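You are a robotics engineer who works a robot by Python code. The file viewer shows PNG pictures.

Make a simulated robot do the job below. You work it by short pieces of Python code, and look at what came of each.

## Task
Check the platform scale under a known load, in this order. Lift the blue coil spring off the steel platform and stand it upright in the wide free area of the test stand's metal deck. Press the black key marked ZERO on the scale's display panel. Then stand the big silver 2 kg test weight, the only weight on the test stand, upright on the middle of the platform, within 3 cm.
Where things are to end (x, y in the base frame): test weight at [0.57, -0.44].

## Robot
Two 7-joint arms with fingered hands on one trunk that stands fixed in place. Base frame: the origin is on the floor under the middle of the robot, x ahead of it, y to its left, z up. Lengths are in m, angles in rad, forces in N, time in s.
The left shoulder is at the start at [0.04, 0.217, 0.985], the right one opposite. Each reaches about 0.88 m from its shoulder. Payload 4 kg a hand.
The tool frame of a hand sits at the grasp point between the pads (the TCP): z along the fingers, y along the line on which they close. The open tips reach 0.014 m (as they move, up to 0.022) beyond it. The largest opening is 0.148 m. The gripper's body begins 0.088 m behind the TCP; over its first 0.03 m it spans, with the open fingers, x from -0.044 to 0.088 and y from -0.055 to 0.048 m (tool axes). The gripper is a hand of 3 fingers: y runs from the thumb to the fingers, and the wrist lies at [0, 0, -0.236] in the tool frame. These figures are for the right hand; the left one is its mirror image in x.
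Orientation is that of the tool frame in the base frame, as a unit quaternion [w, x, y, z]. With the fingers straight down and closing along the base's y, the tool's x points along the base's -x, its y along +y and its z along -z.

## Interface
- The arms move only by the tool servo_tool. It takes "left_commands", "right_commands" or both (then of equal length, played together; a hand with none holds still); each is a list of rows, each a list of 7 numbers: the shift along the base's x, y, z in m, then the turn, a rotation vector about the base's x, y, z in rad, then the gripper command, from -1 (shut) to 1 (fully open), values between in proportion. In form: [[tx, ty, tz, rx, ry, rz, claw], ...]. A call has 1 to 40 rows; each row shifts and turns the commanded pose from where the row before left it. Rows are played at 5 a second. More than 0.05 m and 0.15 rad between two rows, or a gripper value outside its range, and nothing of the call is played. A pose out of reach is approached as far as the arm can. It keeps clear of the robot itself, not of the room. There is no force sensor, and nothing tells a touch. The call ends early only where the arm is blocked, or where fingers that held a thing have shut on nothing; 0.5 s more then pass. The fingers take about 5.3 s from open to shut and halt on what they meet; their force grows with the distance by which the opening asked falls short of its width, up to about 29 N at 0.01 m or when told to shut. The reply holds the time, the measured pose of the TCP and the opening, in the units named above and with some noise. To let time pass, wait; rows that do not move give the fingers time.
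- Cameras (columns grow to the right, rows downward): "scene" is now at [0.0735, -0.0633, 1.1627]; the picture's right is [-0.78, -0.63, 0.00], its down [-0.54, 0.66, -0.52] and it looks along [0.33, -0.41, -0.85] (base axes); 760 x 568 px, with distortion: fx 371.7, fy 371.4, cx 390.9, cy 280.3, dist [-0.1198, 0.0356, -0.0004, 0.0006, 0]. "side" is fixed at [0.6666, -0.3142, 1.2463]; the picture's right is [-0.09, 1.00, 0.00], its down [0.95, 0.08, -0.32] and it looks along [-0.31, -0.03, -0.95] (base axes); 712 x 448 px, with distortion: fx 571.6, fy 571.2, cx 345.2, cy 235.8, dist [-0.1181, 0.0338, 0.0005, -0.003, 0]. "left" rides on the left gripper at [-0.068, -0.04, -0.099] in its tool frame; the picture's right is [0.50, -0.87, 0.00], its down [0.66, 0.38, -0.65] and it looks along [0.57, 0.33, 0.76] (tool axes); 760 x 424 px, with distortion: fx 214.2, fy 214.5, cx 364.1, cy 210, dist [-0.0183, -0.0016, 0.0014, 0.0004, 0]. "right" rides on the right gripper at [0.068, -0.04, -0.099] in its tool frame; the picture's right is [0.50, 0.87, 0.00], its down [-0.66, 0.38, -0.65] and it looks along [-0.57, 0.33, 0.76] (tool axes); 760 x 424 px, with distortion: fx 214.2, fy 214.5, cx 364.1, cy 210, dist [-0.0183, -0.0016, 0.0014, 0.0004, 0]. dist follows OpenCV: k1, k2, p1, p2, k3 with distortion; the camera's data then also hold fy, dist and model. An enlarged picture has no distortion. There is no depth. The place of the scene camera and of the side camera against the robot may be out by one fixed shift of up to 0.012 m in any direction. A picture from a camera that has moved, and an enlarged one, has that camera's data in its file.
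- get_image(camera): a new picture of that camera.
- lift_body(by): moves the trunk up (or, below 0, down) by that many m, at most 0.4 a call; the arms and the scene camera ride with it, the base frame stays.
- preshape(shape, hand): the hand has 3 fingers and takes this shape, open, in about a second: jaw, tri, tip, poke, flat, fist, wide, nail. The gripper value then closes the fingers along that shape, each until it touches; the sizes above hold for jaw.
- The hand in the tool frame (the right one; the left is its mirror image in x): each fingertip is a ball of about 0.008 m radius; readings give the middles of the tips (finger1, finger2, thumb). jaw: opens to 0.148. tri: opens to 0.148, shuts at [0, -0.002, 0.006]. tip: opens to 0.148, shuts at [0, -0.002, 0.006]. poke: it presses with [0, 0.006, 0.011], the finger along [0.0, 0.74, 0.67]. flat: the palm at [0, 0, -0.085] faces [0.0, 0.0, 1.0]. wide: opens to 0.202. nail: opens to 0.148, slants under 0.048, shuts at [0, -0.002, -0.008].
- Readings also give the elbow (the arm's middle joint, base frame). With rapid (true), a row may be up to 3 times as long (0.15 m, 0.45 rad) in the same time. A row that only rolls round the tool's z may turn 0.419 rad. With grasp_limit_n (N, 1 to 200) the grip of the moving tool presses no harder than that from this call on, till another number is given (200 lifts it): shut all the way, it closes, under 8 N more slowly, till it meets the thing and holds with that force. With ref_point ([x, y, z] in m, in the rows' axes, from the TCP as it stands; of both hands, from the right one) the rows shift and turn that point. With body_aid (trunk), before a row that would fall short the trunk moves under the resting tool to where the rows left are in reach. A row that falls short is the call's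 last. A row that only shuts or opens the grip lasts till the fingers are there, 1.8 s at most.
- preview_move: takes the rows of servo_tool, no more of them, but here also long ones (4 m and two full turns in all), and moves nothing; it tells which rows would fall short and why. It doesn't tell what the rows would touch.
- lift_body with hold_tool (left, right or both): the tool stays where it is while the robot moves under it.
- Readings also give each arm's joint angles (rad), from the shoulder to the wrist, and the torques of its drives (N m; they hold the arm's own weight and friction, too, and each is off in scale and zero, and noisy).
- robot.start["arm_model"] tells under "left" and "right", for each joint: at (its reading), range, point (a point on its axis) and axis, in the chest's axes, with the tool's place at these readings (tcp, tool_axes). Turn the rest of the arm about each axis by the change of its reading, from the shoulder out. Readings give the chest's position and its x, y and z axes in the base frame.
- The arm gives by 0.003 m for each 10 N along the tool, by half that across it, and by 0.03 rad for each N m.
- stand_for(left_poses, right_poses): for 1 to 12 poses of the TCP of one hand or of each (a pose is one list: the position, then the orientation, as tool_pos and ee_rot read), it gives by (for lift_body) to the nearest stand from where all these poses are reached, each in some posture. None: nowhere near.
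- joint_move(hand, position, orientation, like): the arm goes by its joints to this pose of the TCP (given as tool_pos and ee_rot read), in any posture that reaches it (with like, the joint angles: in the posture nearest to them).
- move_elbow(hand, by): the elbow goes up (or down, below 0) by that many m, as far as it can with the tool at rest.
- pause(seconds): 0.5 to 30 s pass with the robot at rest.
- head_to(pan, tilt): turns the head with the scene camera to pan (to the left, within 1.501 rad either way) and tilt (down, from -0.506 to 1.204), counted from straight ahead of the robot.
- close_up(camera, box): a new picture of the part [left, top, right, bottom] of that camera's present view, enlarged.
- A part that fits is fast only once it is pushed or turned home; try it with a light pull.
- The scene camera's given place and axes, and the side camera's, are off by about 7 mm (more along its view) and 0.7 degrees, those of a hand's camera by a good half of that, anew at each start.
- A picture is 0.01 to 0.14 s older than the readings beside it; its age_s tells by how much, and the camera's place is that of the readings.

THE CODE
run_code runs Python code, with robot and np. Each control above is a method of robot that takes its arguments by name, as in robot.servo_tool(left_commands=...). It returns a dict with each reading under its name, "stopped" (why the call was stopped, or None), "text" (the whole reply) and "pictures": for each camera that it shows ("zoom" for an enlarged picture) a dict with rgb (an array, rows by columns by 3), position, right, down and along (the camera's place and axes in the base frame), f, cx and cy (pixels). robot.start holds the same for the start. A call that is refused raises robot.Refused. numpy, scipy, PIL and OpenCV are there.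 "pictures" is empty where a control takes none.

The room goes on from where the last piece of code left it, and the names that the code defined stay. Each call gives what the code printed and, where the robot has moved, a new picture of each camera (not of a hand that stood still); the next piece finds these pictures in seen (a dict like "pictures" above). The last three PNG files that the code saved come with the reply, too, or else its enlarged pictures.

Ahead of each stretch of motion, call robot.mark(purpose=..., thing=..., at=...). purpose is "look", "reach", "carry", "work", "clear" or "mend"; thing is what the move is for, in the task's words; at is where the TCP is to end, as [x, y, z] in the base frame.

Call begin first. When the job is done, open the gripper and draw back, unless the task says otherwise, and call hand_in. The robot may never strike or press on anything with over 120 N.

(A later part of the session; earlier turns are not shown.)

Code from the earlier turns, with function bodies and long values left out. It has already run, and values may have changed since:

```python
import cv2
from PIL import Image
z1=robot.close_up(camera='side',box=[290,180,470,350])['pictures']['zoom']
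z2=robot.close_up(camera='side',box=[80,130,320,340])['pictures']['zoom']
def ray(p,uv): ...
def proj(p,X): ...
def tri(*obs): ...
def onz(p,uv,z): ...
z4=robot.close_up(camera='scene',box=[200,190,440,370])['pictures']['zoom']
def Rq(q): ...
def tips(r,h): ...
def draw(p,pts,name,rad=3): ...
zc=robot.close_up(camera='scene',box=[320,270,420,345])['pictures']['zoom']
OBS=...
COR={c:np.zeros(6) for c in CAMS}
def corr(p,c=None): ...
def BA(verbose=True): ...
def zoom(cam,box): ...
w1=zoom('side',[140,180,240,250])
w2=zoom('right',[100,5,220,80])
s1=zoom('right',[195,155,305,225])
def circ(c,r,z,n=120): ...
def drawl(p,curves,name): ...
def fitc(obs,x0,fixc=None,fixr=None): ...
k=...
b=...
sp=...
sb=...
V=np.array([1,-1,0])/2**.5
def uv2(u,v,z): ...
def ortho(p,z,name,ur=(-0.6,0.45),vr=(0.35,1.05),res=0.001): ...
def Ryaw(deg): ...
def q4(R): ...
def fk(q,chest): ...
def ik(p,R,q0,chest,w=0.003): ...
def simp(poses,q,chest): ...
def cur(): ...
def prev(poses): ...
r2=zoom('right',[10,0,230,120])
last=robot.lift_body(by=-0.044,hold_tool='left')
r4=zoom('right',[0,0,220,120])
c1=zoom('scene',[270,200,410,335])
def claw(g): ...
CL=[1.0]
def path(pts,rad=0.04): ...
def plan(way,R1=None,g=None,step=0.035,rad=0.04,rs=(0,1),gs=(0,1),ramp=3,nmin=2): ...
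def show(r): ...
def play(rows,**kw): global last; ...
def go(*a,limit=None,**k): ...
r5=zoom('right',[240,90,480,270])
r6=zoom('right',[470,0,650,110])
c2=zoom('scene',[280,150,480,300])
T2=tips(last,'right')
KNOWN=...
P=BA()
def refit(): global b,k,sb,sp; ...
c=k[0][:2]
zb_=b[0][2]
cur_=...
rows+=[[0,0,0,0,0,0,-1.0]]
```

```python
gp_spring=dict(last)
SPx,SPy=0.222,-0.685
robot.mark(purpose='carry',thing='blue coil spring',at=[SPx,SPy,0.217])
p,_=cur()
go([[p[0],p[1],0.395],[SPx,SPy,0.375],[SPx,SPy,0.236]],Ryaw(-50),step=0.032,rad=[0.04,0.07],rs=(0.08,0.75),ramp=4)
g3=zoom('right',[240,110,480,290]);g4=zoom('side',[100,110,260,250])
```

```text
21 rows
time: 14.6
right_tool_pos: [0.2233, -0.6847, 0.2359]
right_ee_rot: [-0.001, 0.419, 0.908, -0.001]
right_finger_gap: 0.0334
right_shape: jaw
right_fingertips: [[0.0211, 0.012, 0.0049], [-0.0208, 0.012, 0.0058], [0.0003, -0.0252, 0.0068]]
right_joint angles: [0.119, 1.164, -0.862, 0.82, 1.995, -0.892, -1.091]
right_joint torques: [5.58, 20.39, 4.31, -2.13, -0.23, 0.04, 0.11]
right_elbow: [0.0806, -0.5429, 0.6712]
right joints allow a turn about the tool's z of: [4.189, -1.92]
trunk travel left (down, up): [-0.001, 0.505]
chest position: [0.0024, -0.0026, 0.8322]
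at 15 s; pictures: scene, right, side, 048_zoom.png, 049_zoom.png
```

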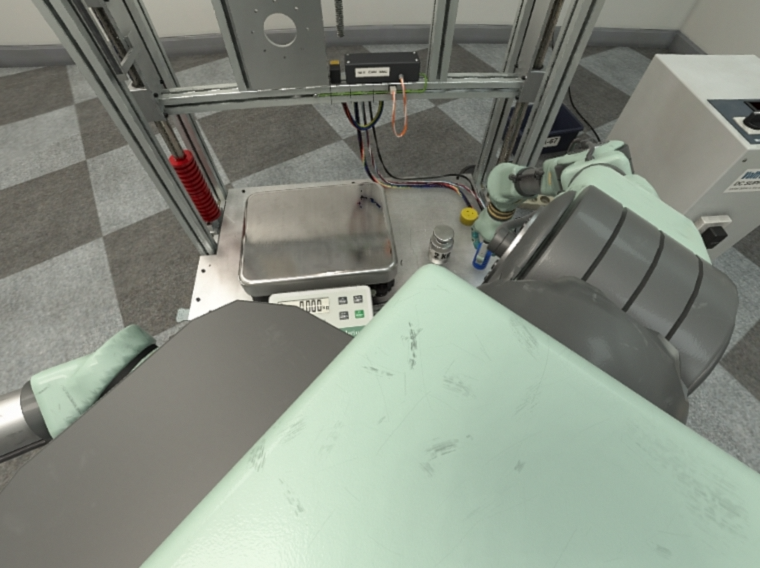

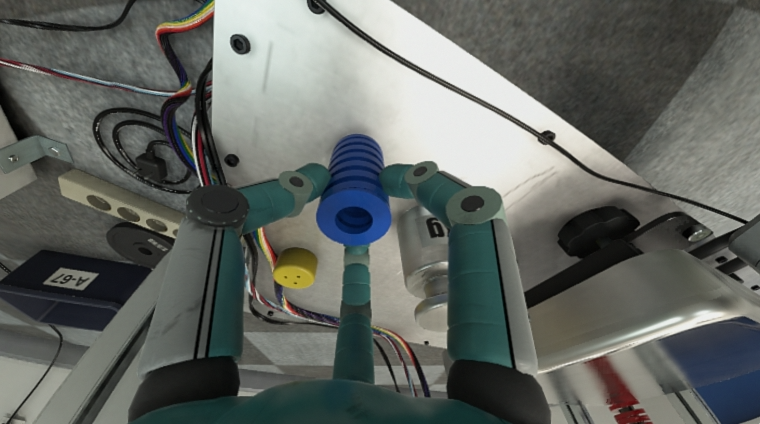

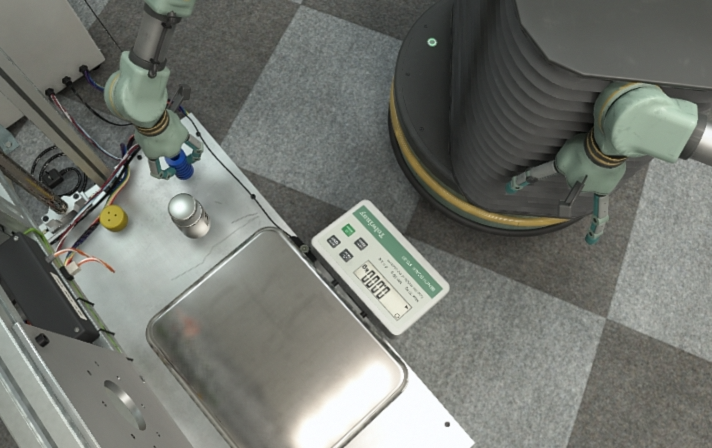

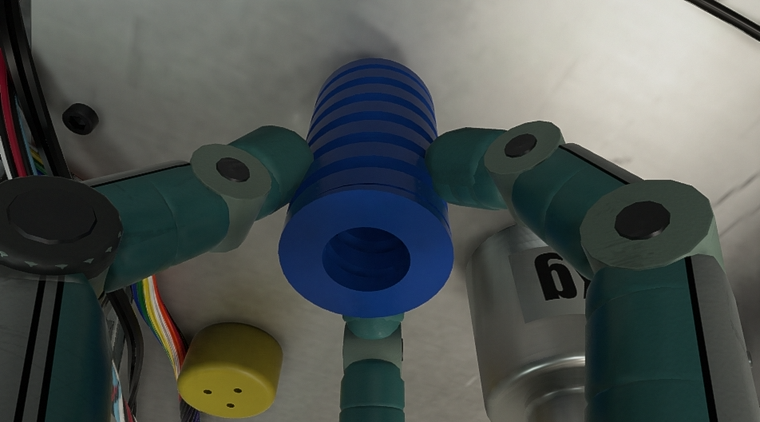

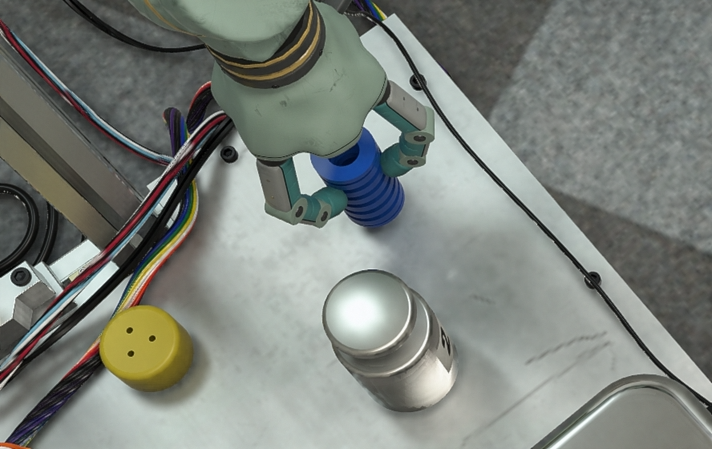

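```python
rr=seen['right'];rr['cam']='right'
g5=zoom('right',[480,100,640,220]);g6=zoom('right',[200,0,380,100]);g7=zoom('scene',[420,190,520,290])
OBS['db5']=[(g4,(228,153)),(g3,(77,119)),(z2,(230,60))]
OBS['yh1']=[(g4,(129.5,330)),(g3,(208,392))]
OBS['yh2']=[(g4,(151,339)),(g3,(238,391))]
OBS['yh3']=[(g4,(131,353.5)),(g3,(230.5,405.5))]
for n in ('db5','yh1','yh2','yh3'): print(n,tri(*[(corr(p),uv) for p,uv in OBS[n]]))
print(proj(corr(g5),P['db4']))
```

```text
db5 (array([ 0.1929, -0.7929,  0.1668]), [0.0003, 0.0005, 0.0005])
yh1 (array([ 0.3296, -0.8181,  0.1952]), [0.0001, 0.0001])
yh2 (array([ 0.3343, -0.8036,  0.1949]), [0.0001, 0.0001])
yh3 (array([ 0.3447, -0.8141,  0.1951]), [0.0003, 0.0003])
[322.38343068 140.99746674]
at 15 s; pictures: 051_zoom.png, 052_zoom.png, 053_zoom.png
```

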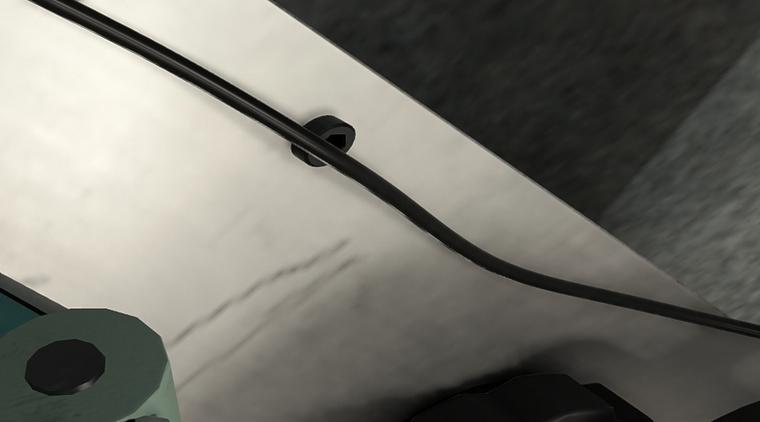

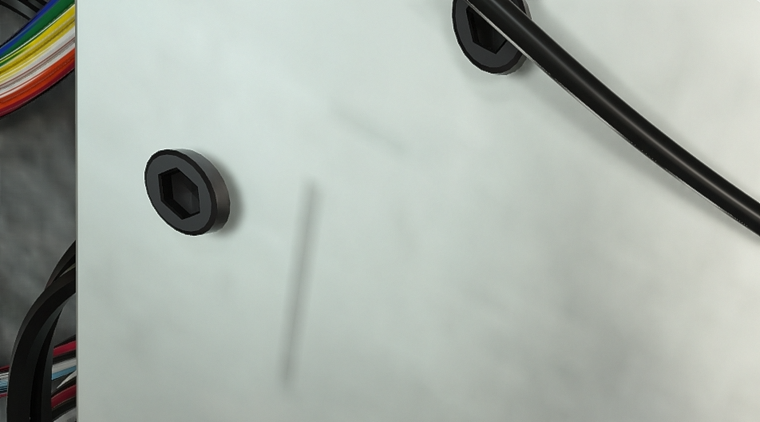

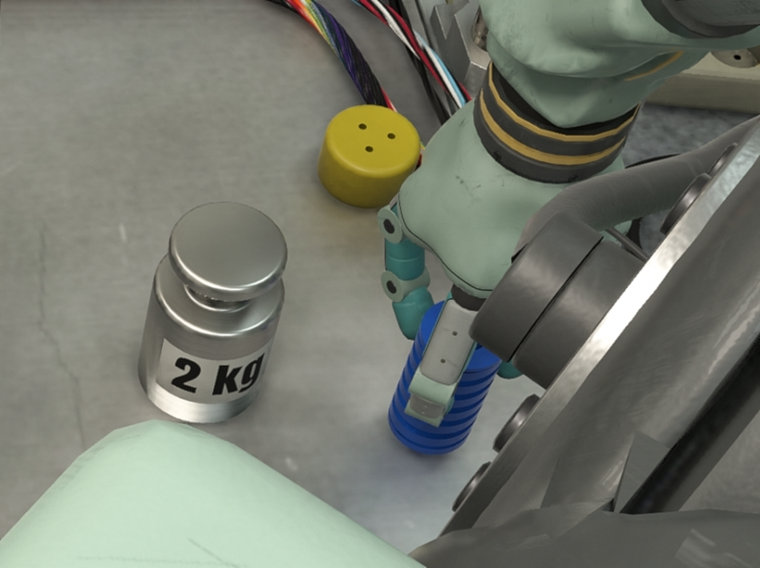

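```python
OBS['db4']=[(z2,(471,143.5)),(g4,(592,279)),(g5,(328,144)),(r4,(674,197))]
OBS['yh1']+=[(g7,(391.5,136))];OBS['yh2']+=[(g7,(369,149))];OBS['yh3']+=[(g7,(362,126.5))]
OBS['db6']=[(g6,(179,194)),(z2,(303,9))]
OBS['wtop0']+=[(g7,(228,244))]
OBS['scr1']=[(g5,(346,243)),(g4,(601,333))]
OBS['scr2']=[(g5,(356,260)),(g4,(609,343))]
P=BA();refit()
print('bolt top',fitc([(g6,[(145,178),(168,151),(215,205),(193,236),(160,218)])],[0,0,.167,.007],P['db6'][:2]))
print('bolt foot',fitc([(g6,[(230,205),(222,175),(205,157)])],[0,0,.16,.007],P['db6'][:2],0.0065))
print('wbase',fitc([(g3,[(470,258),(490,235),(515,225)]),(w1,[(385,375),(440,361),(480,322),(491,280),(340,363)]),(r4,[(494,255),(470,195),(410,140)]),(g7,[(200,423),(150,400),(240,410)])],[.328,-.649,.16,.03]))
```

```text
side [-0.003  -0.0004  0.0024 -0.0168 -0.0006  0.0027]
scene [ 0.0115 -0.0036  0.0142  0.0089  0.0255 -0.0048]
right [ 0.0052 -0.0019  0.0014 -0.0047 -0.0061 -0.0016]
spring0 [ 0.5087 -0.4463  0.3517] [1.1 0.9 1.7] [0.3, 0.9, 1.0, 0.2, 0.4]
peak [ 0.3948 -0.3396  0.2624] [1.  0.8 1.5] [0.1, 1.4, 0.4, 0.8, 0.4, 0.2, 0.4]
unit [ 0.3707 -0.3641  0.2618] [1.  0.7 1.5] [0.3, 1.5, 0.4, 1.0, 0.3, 0.2, 0.0]
zero [ 0.3697 -0.3148  0.2575] [1.  0.8 1.5] [0.7, 0.8, 0.9, 0.1, 0.3, 0.4]
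onoff [ 0.3456 -0.3399  0.2571] [1.1 0.8 1.5] [0.5, 0.8, 0.7, 0.3, 0.2]
level [ 0.375  -0.4203  0.2133] [1.3 0.9 2. ] [0.2, 1.0, 0.5, 0.4]
wtop0 [ 0.3281 -0.6489  0.2655] [1.2 1.4 2.3] [0.4, 1.0, 0.5, 1.1]
bs1 [ 0.5063 -0.7229  0.6189] [1.9 2.3 2.5] [0.4, 0.5]
bs2 [ 0.5283 -0.7458  0.6195] [2.  2.4 2.5] [0.0, 0.0]
bs3 [ 0.6053 -0.6236  0.6193] [2.  2.  2.5] [0.7, 1.0]
pbolt [ 0.6318 -0.5638  0.7955] [2.4 2.2 2.1] [0.3, 0.4]
gscrew [ 0.6486 -0.5631  0.5543] [1.9 1.4 1.9] [0.1, 0.8, 0.4]
oloop [ 0.5013 -0.663   0.466 ] [1.7 1.6 2. ] [1.3, 4.0, 0.8]
h1 [ 0.6544 -0.5508  0.6587] [2.4 1.7 1.7] [0.2, 0.4]
h2 [ 0.6789 -0.5257  0.6443] [2.5 1.7 1.8] [0.4, 0.5]
h3 [ 0.7048 -0.5009  0.6585] [2.6 1.7 1.8] [0.0, 0.1]
db1 [ 0.6711 -0.1317  0.1706] [2.2 1.4 2.7] [0.3, 0.5, 1.1, 0.7]
db2 [ 0.7277 -0.1321  0.1706] [3.3 1.6 3.5] [3.5, 0.8, 0.9]
db3 [ 0.7906 -0.1956  0.171 ] [4.5 1.7 4.9] [0.2, 0.1]
db4 [ 0.2617 -0.5404  0.1686] [1.1 0.8 1.8] [1.2, 0.8, 0.3, 1.0]
db5 [ 0.1924 -0.7919  0.168 ] [1.1 1.9 2.7] [0.2, 0.1, 0.5]
yh1 [ 0.3289 -0.8173  0.1959] [1.5 1.6 2. ] [0.1, 0.2, 0.2]
yh2 [ 0.3334 -0.8028  0.1955] [1.5 1.5 2. ] [0.2, 0.2, 0.3]
yh3 [ 0.3441 -0.8133  0.1958] [1.5 1.6 2. ] [0.1, 0.2, 0.1]
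db6 [ 0.1301 -0.7309  0.1663] [1.1 2.5 5. ] [0.3, 0.9]
scr1 [ 0.2952 -0.5293  0.1655] [1.3 1.  2. ] [0.6, 1.2]
scr2 [ 0.3022 -0.5247  0.1646] [1.2 0.9 1.9] [0.2, 0.3]
[0.3, 1.3, 0.8, 1.2, 1.2, 2.2, 1.0, 1.4, 0.9, 1.2]
knob (array([ 0.3282, -0.6478,  0.2653,  0.0266]), np.float64(0.001))
base (array([ 0.3284, -0.6479,  0.1668,  0.0308]), np.float64(0.0014))
spring (array([ 0.5087, -0.4464,  0.352 ,  0.0199]), np.float64(0.001))
spring base (array([ 0.509 , -1.1748,  0.2831,  0.02  ]), np.float64(0.0009))
bolt top (array([ 0.    , -0.5014,  0.1667,  0.0052]), np.float64(0.0002))
bolt foot (array([0.    , 0.    , 0.1643, 0.007 ]), np.float64(0.0003))
wbase (array([ 0.3293, -0.6486,  0.1643,  0.0298]), np.float64(0.0009))
at 15 s; pictures: none, as the robot has not moved
```

```python
p,_=cur()
go([[p[0],p[1],0.2162]],step=0.007,ramp=2)
robot.mark(purpose='clear',thing='blue coil spring',at=[float(p[0]),float(p[1]),0.32])
play([[0,0,0,0,0,0,claw(0.066)]])
g8=zoom('side',[100,110,260,250]);g9=zoom('right',[240,110,480,290])
```

```text
4 rows
time: 16.0
right_tool_pos: [0.223, -0.6851, 0.2195]
right_ee_rot: [-0.001, 0.419, 0.908, -0.002]
right_finger_gap: 0.0339
right_shape: jaw
right_fingertips: [[0.0211, 0.012, 0.0049], [-0.0208, 0.012, 0.0058], [0.0003, -0.0252, 0.0068]]
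right_joint angles: [0.155, 1.091, -0.843, 0.691, 1.998, -0.92, -1.168]
right_joint torques: [4.69, 16.81, 3.38, -2.54, -0.34, 0.37, -0.01]
right_elbow: [0.0895, -0.5292, 0.6497]
right joints allow a turn about the tool's z of: [4.363, -1.745]
trunk travel left (down, up): [-0.001, 0.505]
chest position: [0.0031, -0.0016, 0.8323]
time: 17.4
right_tool_pos: [0.2241, -0.6838, 0.2167]
right_ee_rot: [-0.001, 0.419, 0.908, -0.002]
right_finger_gap: 0.0656
right_shape: jaw
right_fingertips: [[0.0343, 0.02, 0.0053], [-0.0347, 0.0219, 0.0059], [0.0, -0.0408, 0.0057]]
right_joint angles: [0.161, 1.079, -0.841, 0.672, 1.998, -0.918, -1.18]
right_joint torques: [4.77, 19.27, 3.52, -1.7, -0.15, -0.01, 0.12]
right_elbow: [0.0889, -0.5265, 0.6449]
right joints allow a turn about the tool's z of: [4.363, -1.745]
trunk travel left (down, up): [-0.001, 0.505]
chest position: [0.0039, -0.0024, 0.8324]
at 17 s; pictures: scene, right, side, 057_zoom.png, 058_zoom.png
```

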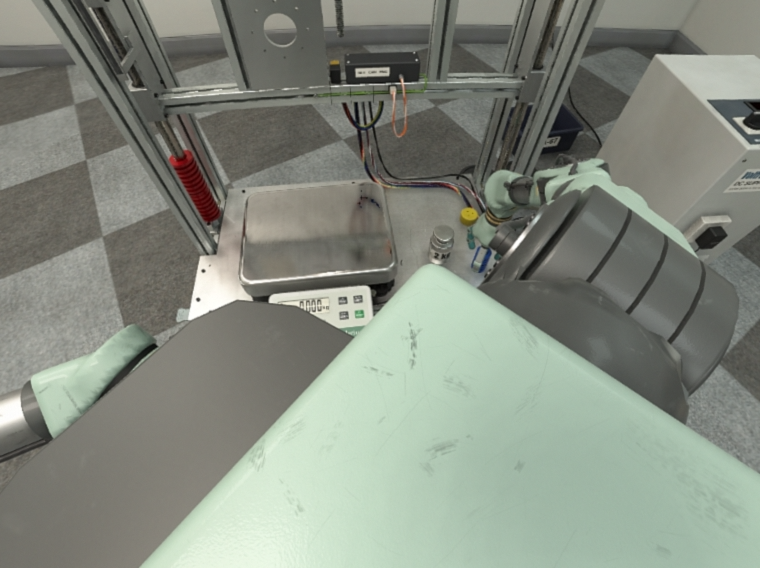

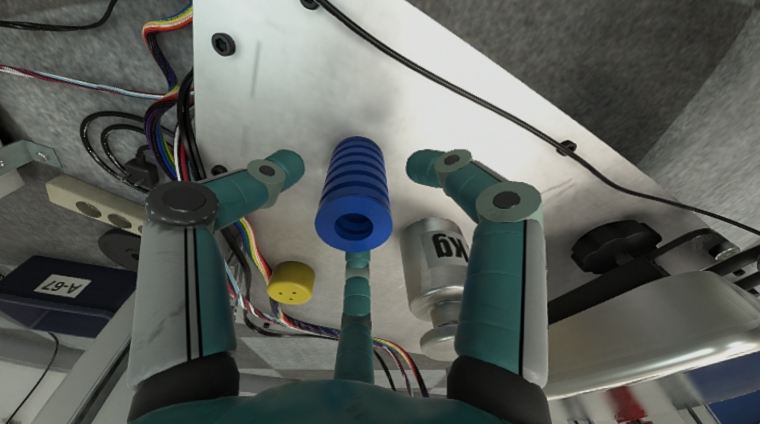

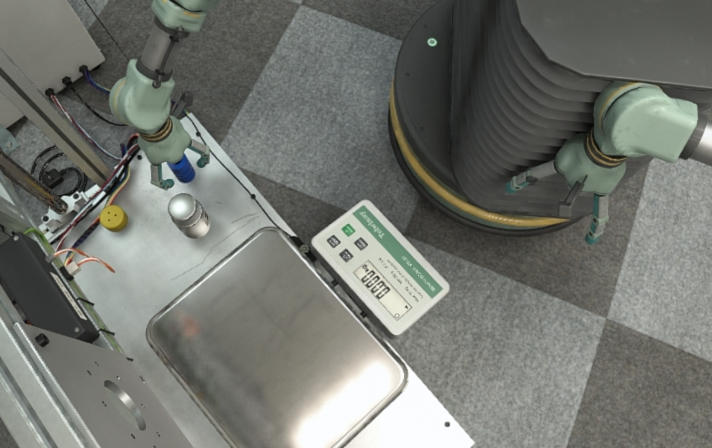

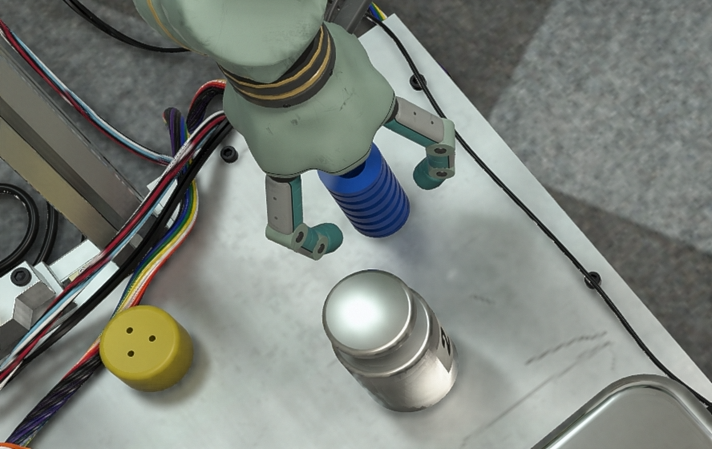

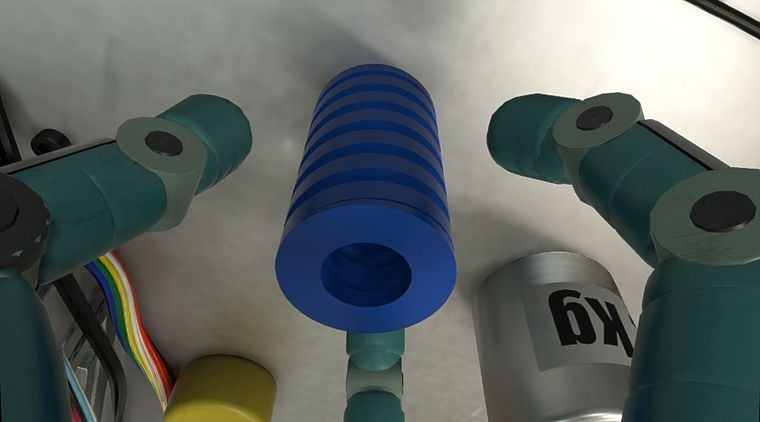

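```python
Z=P['zero'].copy();p,_=cur()
robot.mark(purpose='reach',thing='ZERO key',at=[float(Z[0]),float(Z[1]),0.30])
go([[p[0],p[1],0.345],[Z[0],Z[1]-0.004,0.345],[Z[0],Z[1]-0.002,0.305]],Ryaw(-10),step=0.036,rad=[0.05,0.04],rs=(0.2,0.9),ramp=3)
last=robot.preshape(shape='poke',hand='right');CL[0]=1.0;show(last)
k1=zoom('scene',[300,230,420,345]);k2=zoom('right',[240,90,480,270]);k3=zoom('side',[290,160,450,290])
```

```text
18 rows
time: 21.6
right_tool_pos: [0.369, -0.3175, 0.3054]
right_ee_rot: [-0.001, 0.093, 0.996, 0.0]
right_finger_gap: 0.0658
right_shape: jaw
right_fingertips: [[0.0343, 0.02, 0.0053], [-0.0347, 0.0219, 0.0059], [0.0, -0.0408, 0.0057]]
right_joint angles: [0.436, 0.902, -0.965, 1.813, 1.365, -1.639, -0.122]
right_joint torques: [9.38, 9.13, 5.69, 2.81, -0.2, 0.08, 0.06]
right_elbow: [0.1599, -0.4905, 0.6187]
right joints allow a turn about the tool's z of: [3.142, -2.793]
trunk travel left (down, up): [-0.001, 0.505]
chest position: [0.0025, -0.0017, 0.8321]
time: 23.2
right_tool_pos: [0.3692, -0.3177, 0.3054]
right_ee_rot: [-0.001, 0.093, 0.996, 0.001]
right_finger_gap: 0.0002
right_shape: poke
right_fingertips: [[0.0148, 0.0074, -0.0285], [-0.0155, 0.0085, -0.0305], [0.0003, 0.005, 0.0057]]
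right_joint angles: [0.436, 0.902, -0.965, 1.813, 1.365, -1.637, -0.122]
right_joint torques: [9.99, 9.71, 5.83, 2.95, -0.07, -0.01, 0.11]
right_elbow: [0.1582, -0.4885, 0.6158]
trunk travel left (down, up): [-0.001, 0.505]
chest position: [0.0024, -0.0017, 0.8321]
at 23 s; pictures: scene, right, side, 063_zoom.png, 064_zoom.png, 065_zoom.png
```

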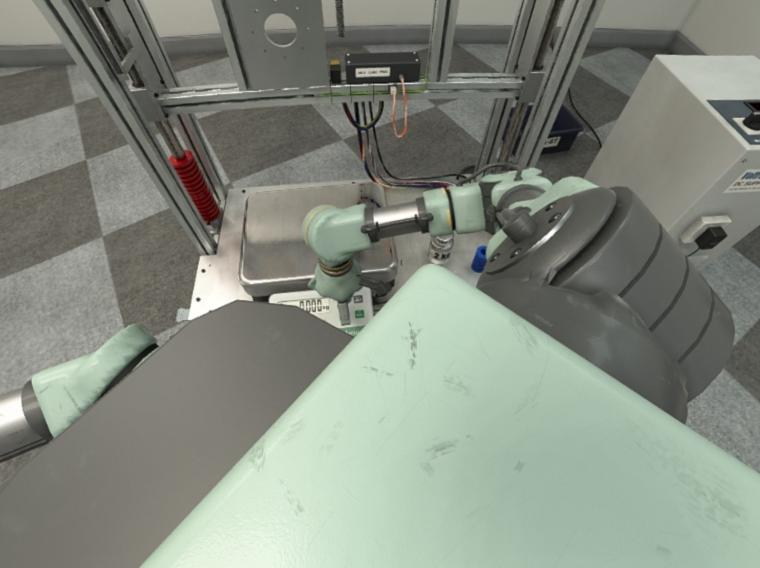

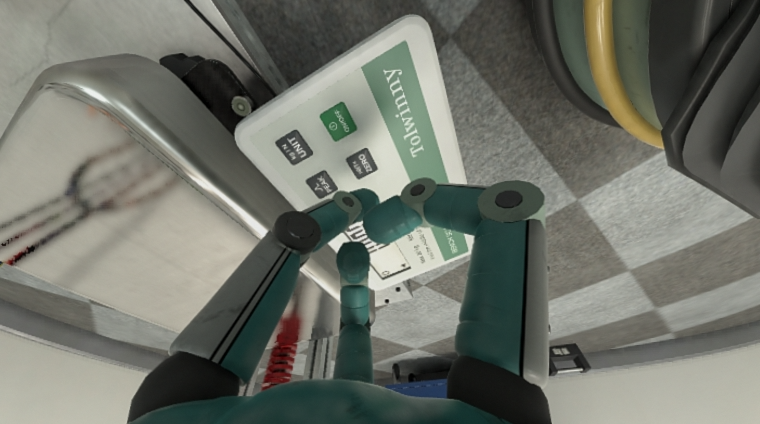

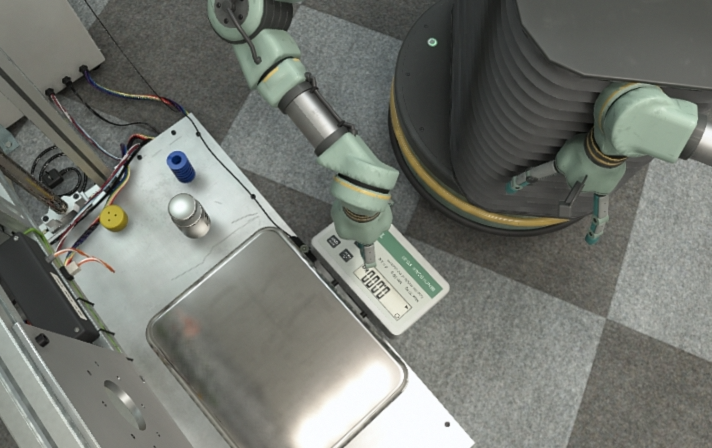

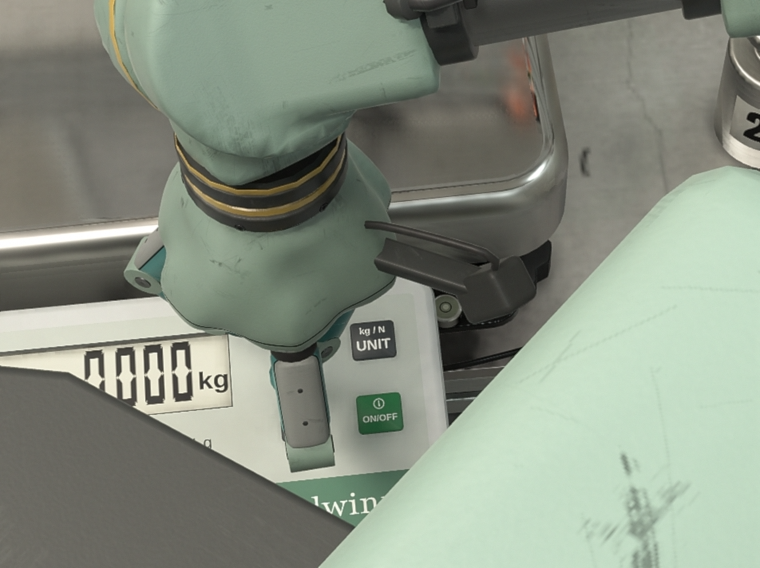

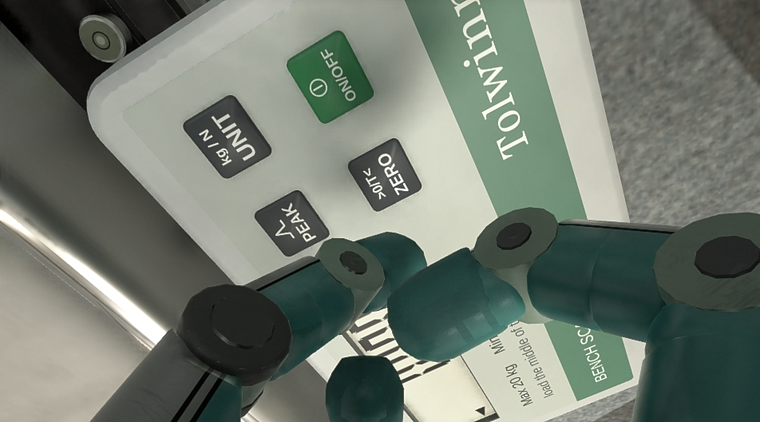

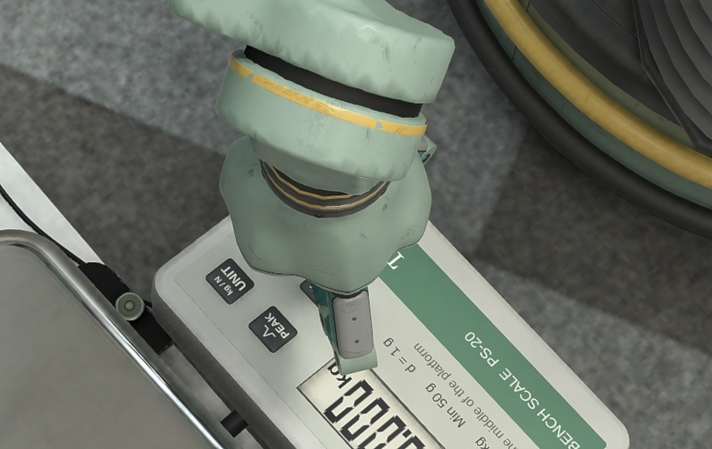

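```python
print({n:proj(corr(k2),P[n]).round(1).tolist() for n in ('zero','peak','unit','onoff','level')})
OBS['zero']+=[(k2,(385,175))];OBS['unit']+=[(k2,(227,138))];OBS['onoff']+=[(k2,(330,78))];OBS['level']+=[(k2,(101,39))];OBS['peak']+=[(k2,(292,224.5))]
P=BA(False);print({n:P[n].round(4).tolist() for n in ('zero','peak','unit','onoff')},COR['right'].round(4))
Z=onz(corr(k2),(385,175),P['zero'][2]);print(Z, 'thumb px',proj(corr(k2),tips(last,'right')[2]))
p,R=cur()
off=R.apply([0.0003,0.0045,0.0057])
tgt=Z+np.array([0,0,0.008])-off-V*0.0008
print('contact TCP',tgt)
robot.mark(purpose='work',thing='ZERO key',at=[float(tgt[0]),float(tgt[1]),float(tgt[2]-0.003)])
d=tgt-p
rows=[[d[0]*.4,d[1]*.4,d[2]*.22,0,0,0,1],[d[0]*.4,d[1]*.4,d[2]*.32,0,0,0,1],[d[0]*.2,d[1]*.2,d[2]*.24,0,0,0,1],[0,0,d[2]*.14,0,0,0,1],[0,0,d[2]*.08,0,0,0,1],[0,0,-0.002,0,0,0,1],[0,0,-0.0012,0,0,0,1],[0,0,0,0,0,0,1]]
pre=dict(last)
play([[float(a) for a in r] for r in rows])
k4=zoom('scene',[260,250,400,350]);k5=zoom('right',[260,130,480,320]);k6=zoom('side',[300,200,450,330])
```

```text
{'zero': [386.4, 176.1], 'peak': [293.6, 223.9], 'unit': [230.3, 137.4], 'onoff': [331.0, 78.3], 'level': [102.4, 39.3]}
{'zero': [0.3697, -0.3149, 0.2575], 'peak': [0.3949, -0.3396, 0.2626], 'unit': [0.3707, -0.3642, 0.262], 'onoff': [0.3456, -0.3399, 0.2571]} [ 0.0057 -0.002   0.0014 -0.0049 -0.0071 -0.0019]
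[ 0.3694 -0.3152  0.2575] thumb px [391.24514402 258.02551617]
contact TCP [ 0.36830631 -0.31912446  0.2711912 ]
time: 24.9
right_tool_pos: [0.3681, -0.3198, 0.2707]
right_ee_rot: [0.0, 0.093, 0.996, -0.001]
right_finger_gap: 0.0002
right_shape: poke
right_fingertips: [[0.0157, 0.009, -0.0334], [-0.0161, 0.0093, -0.0319], [-0.0002, 0.0008, 0.0054]]
right_joint angles: [0.398, 0.857, -0.969, 1.71, 1.285, -1.546, -0.204]
right_joint torques: [7.54, 7.93, 4.69, 1.98, 0.01, 0.6, 0.09]
right_elbow: [0.1544, -0.4781, 0.6003]
right joints allow a turn about the tool's z of: [3.316, -2.793]
trunk travel left (down, up): [-0.001, 0.505]
chest position: [0.003, -0.0007, 0.8321]
at 25 s; pictures: scene, right, side, 068_zoom.png, 069_zoom.png, 070_zoom.png
```

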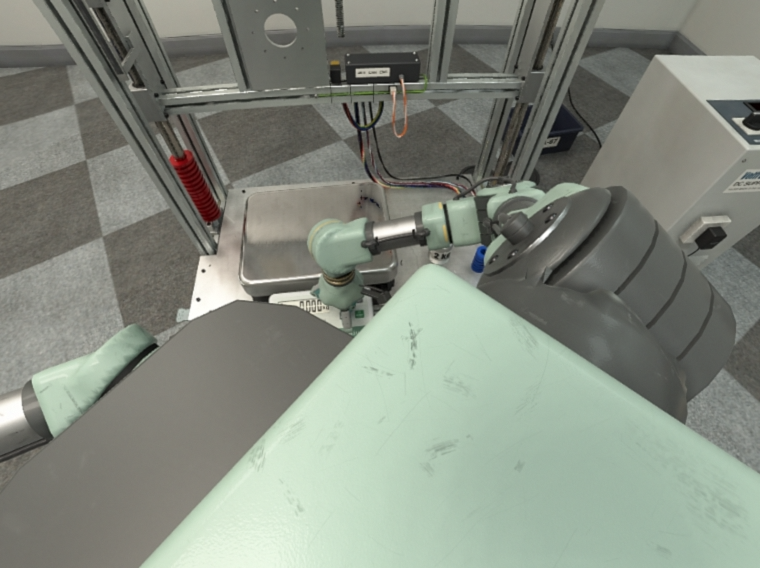

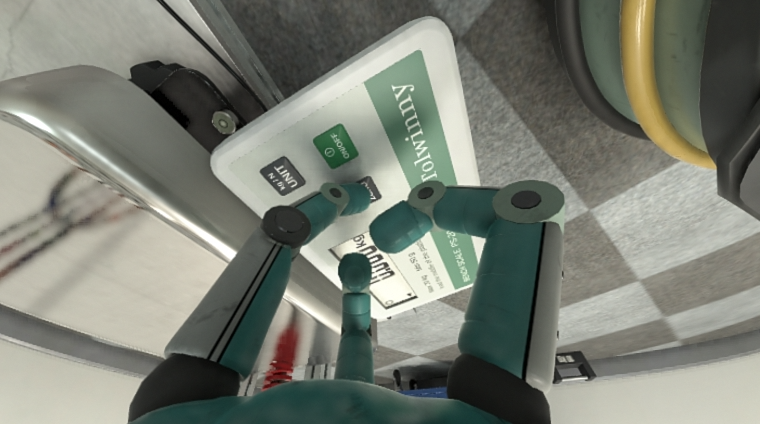

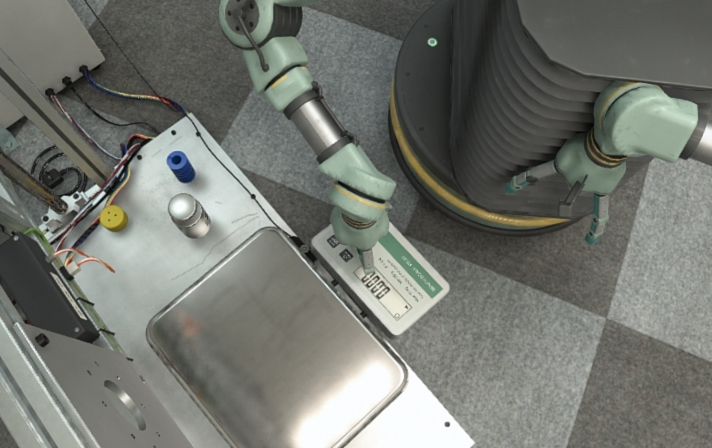

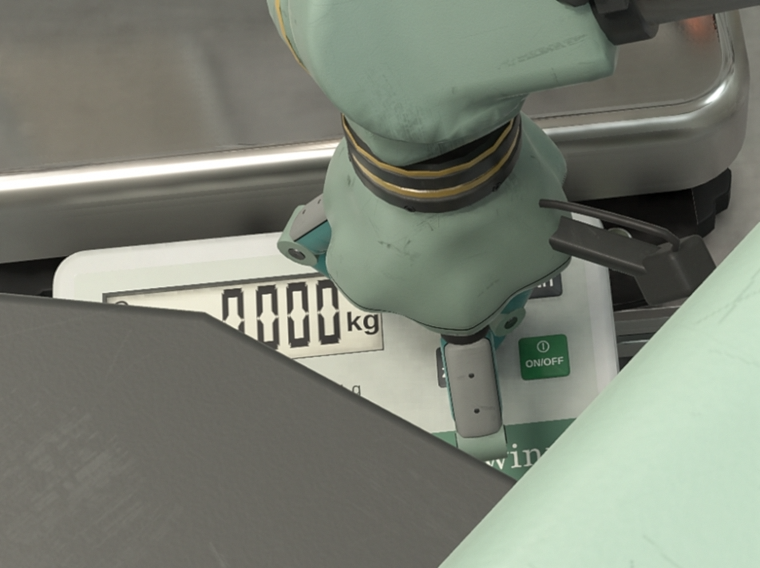

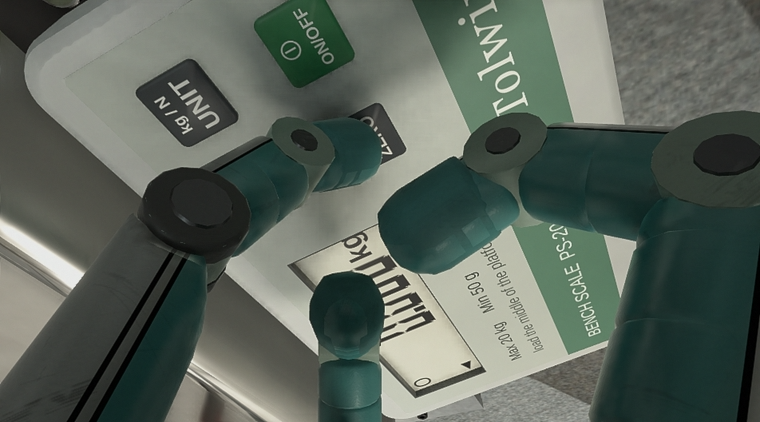

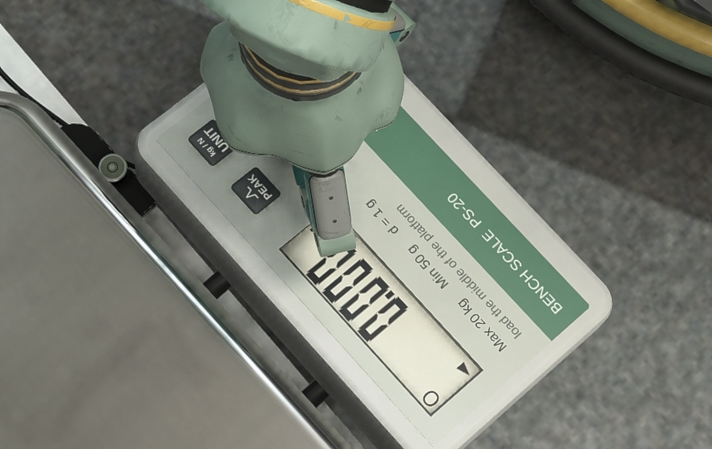

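```python
k7=zoom('right',[290,115,416,225])
q=np.array(last['right_joint angles']);ch=np.array(last['chest position'])
a,M,pts,axs=fk(q,ch);J=np.cross(axs,a-pts);print(J.round(3))
print(np.array(last['right_joint torques'])-np.array(pre['right_joint torques']))
e1=P['onoff']-P['zero'];e1/=np.linalg.norm(e1);e2=P['peak']-P['zero'];e2-=e1*(e2@e1);e2/=np.linalg.norm(e2);print(e1,e2)
def rect(z):
    s=np.arange(-0.025,0.055,0.00015);A,B=np.meshgrid(s,s[::-1]);X=P['zero']+A[...,None]*e1+B[...,None]*e2
    m=proj(corr(z),X.reshape(-1,3)).astype(np.float32);return cv2.remap(z['rgb'],m[0].reshape(A.shape),m[1].reshape(A.shape),cv2.INTER_CUBIC)
ia,ib=rect(k2),rect(k7)
Image.fromarray(np.hstack([ia,ib])).save('a.png')
Image.fromarray(k7['rgb']).save('b.png')
Image.fromarray(np.dstack([ia[...,1],ib[...,1],ib[...,1]])).save('c.png')
```

```text
[[ 0.561  0.     0.327]
 [-0.04  -0.644  0.095]
 [ 0.362 -0.055  0.221]
 [ 0.01   0.347  0.172]
 [-0.151  0.17  -0.001]
 [ 0.078  0.189 -0.   ]
 [ 0.     0.     0.   ]]
[-2.45 -1.78 -1.14 -0.97  0.08  0.61 -0.02]
[-0.69434281 -0.71953885 -0.01232498] [ 0.71078603 -0.68837423  0.14465179]
at 25 s; pictures: a.png, b.png, c.png
```

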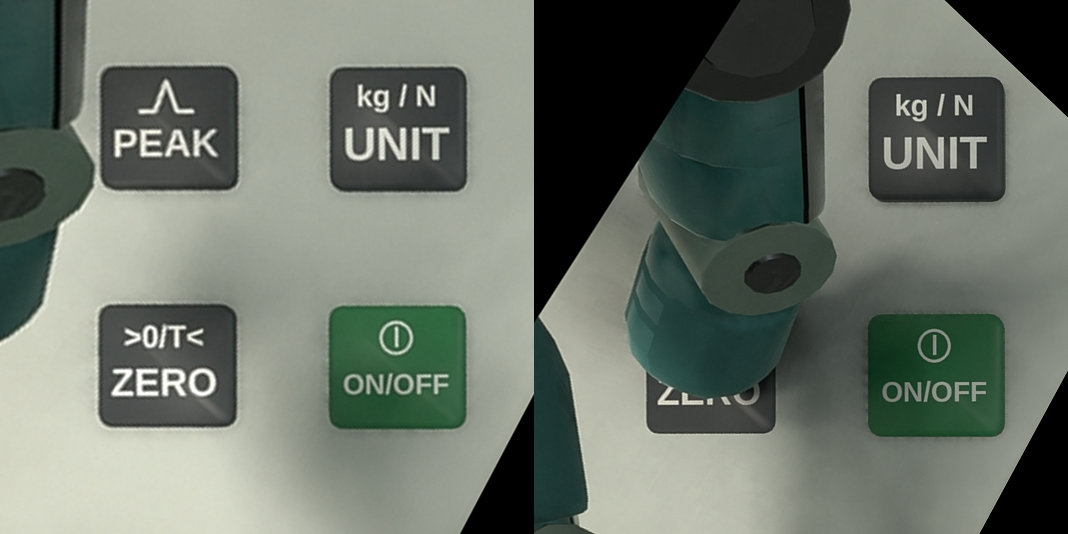

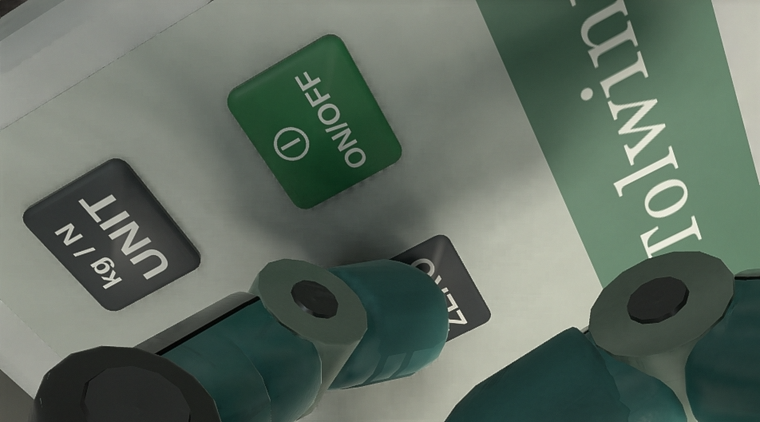

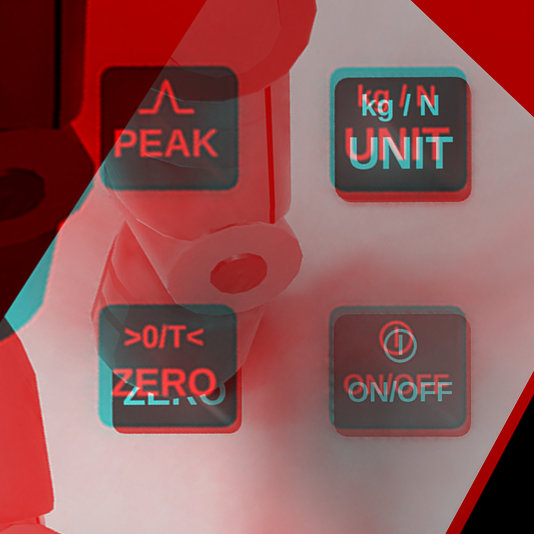

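```python
play([[0,0.0005,-0.0015,0,0,0,1],[0,0,0,0,0,0,1]])
k8=zoom('right',[290,115,416,225]);ic=rect(k8)
Image.fromarray(np.hstack([ib,ic])).save('a.png')
def shift(A,B,box,m=25):
    x0,y0,x1,y1=box;g=lambda I:cv2.GaussianBlur(I[...,0].astype(np.float32),(0,0),1.5)
    r=cv2.matchTemplate(g(B)[y0-m:y1+m,x0-m:x1+m],g(A)[y0:y1,x0:x1],cv2.TM_CCOEFF_NORMED);r=cv2.resize(r,None,fx=5,fy=5,interpolation=cv2.INTER_CUBIC)
    _,v,_,l=cv2.minMaxLoc(r);return (np.array(l)-2)/5-m,round(v,2)
for I in (ib,ic): print(shift(ia,I,(335,365,460,405)),shift(ia,I,(106,386,140,408)))
```

```text
time: 25.9
right_tool_pos: [0.3682, -0.3197, 0.2709]
right_ee_rot: [0.001, 0.092, 0.996, -0.002]
right_finger_gap: 0.0002
right_shape: poke
right_fingertips: [[0.0157, 0.009, -0.0334], [-0.0161, 0.0093, -0.0319], [0.0004, 0.0019, 0.0051]]
right_joint angles: [0.398, 0.857, -0.969, 1.71, 1.283, -1.546, -0.204]
right_joint torques: [7.47, 6.97, 3.56, 1.96, -0.11, 0.86, 0.11]
right_elbow: [0.1553, -0.4746, 0.6024]
right joints allow a turn about the tool's z of: [3.316, -2.793]
trunk travel left (down, up): [-0.001, 0.505]
chest position: [0.0026, -0.0005, 0.8321]
(array([4.2, 7.6]), 0.96) (array([11.6,  9.2]), 1.0)
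(array([2. , 8.4]), 0.96) (array([9.4, 9.8]), 1.0)
at 26 s; pictures: scene, side, a.png
```

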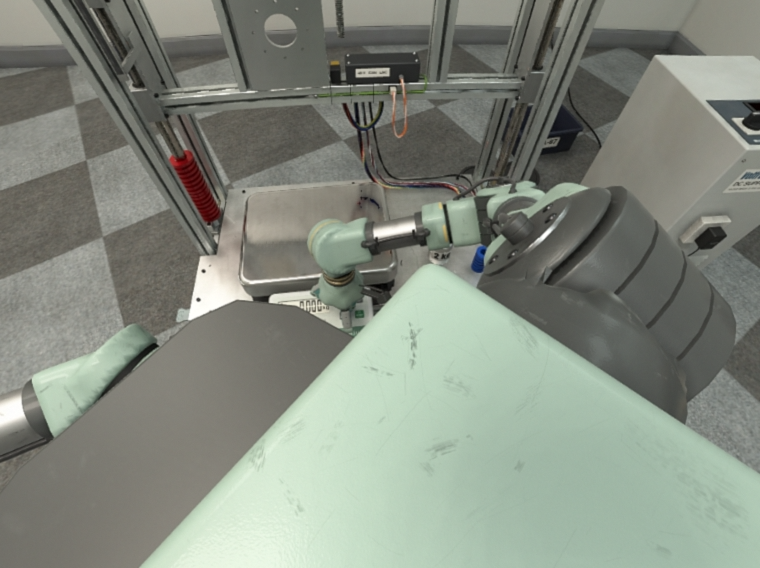

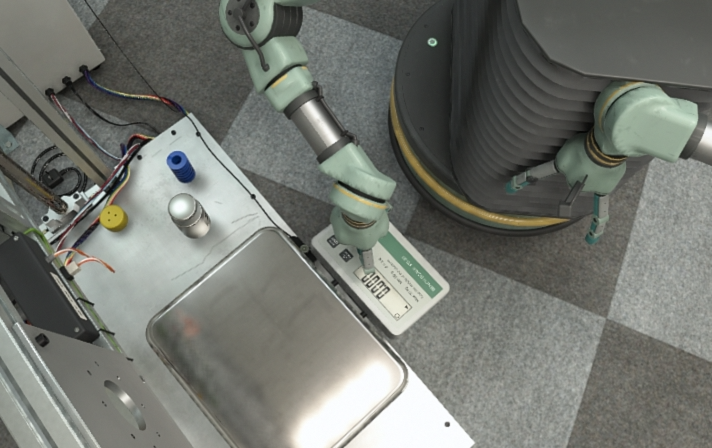

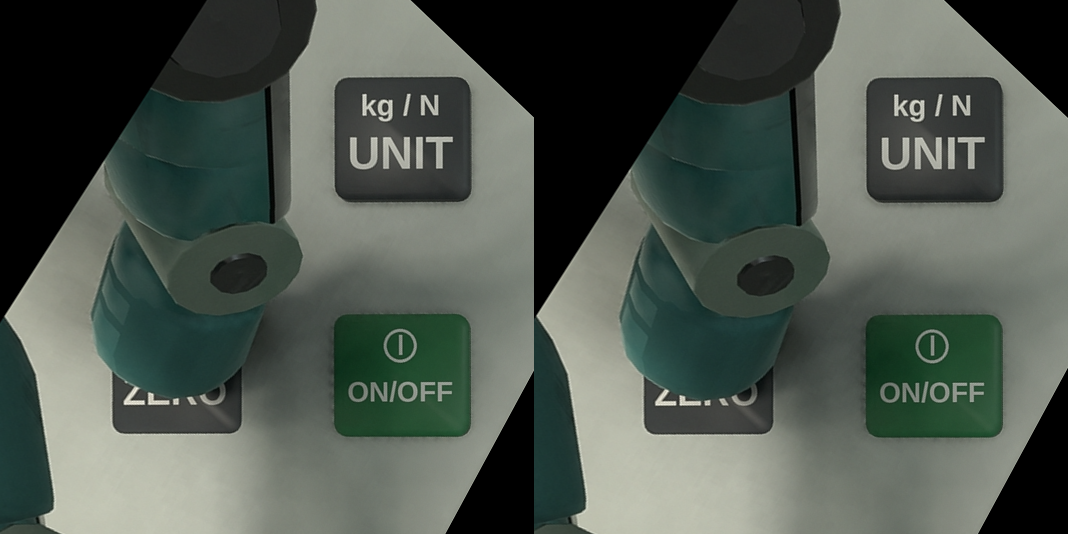

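```python
W=np.array([0.3288,-0.6483]);p,_=cur()
robot.mark(purpose='reach',thing='2 kg test weight',at=[float(W[0]),float(W[1]),0.257])
go([[p[0],p[1],0.345],[W[0],W[1],0.345],[W[0],W[1],0.315]],Ryaw(-10),step=0.036,rad=[0.045,0.04],ramp=3)
last=robot.preshape(shape='jaw',hand='right');CL[0]=1.0;show(last)
m1=zoom('right',[260,90,460,240]);m2=zoom('scene',[395,195,495,280]);m3=zoom('side',[300,190,460,340])
```

```text
15 rows
time: 29.5
right_tool_pos: [0.3296, -0.6476, 0.309]
right_ee_rot: [0.001, 0.085, 0.996, 0.003]
right_finger_gap: 0.0002
right_shape: poke
right_fingertips: [[0.0157, 0.009, -0.0334], [-0.0161, 0.0093, -0.0319], [-0.0001, 0.0002, 0.0057]]
right_joint angles: [0.321, 1.192, -0.764, 1.033, 1.785, -1.213, -1.37]
right_joint torques: [7.19, 17.14, 5.54, -0.38, -0.25, 0.09, 0.21]
right_elbow: [0.1094, -0.5468, 0.6918]
right joints allow a turn about the tool's z of: [4.363, -1.571]
trunk travel left (down, up): [-0.001, 0.505]
chest position: [0.0026, -0.002, 0.8323]
time: 30.4
right_tool_pos: [0.3294, -0.6472, 0.3086]
right_ee_rot: [0.001, 0.085, 0.996, 0.003]
right_finger_gap: 0.1456
right_shape: jaw
right_fingertips: [[0.0692, 0.0404, 0.0067], [-0.0694, 0.039, 0.0069], [-0.0003, -0.0795, 0.0075]]
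right_joint angles: [0.319, 1.192, -0.764, 1.035, 1.784, -1.213, -1.368]
right_joint torques: [7.37, 18.14, 5.51, -0.42, -0.19, 0.01, 0.09]
right_elbow: [0.1094, -0.5468, 0.6918]
trunk travel left (down, up): [-0.001, 0.505]
chest position: [0.0026, -0.002, 0.8323]
at 30 s; pictures: scene, right, side, 079_zoom.png, 080_zoom.png, 081_zoom.png
```

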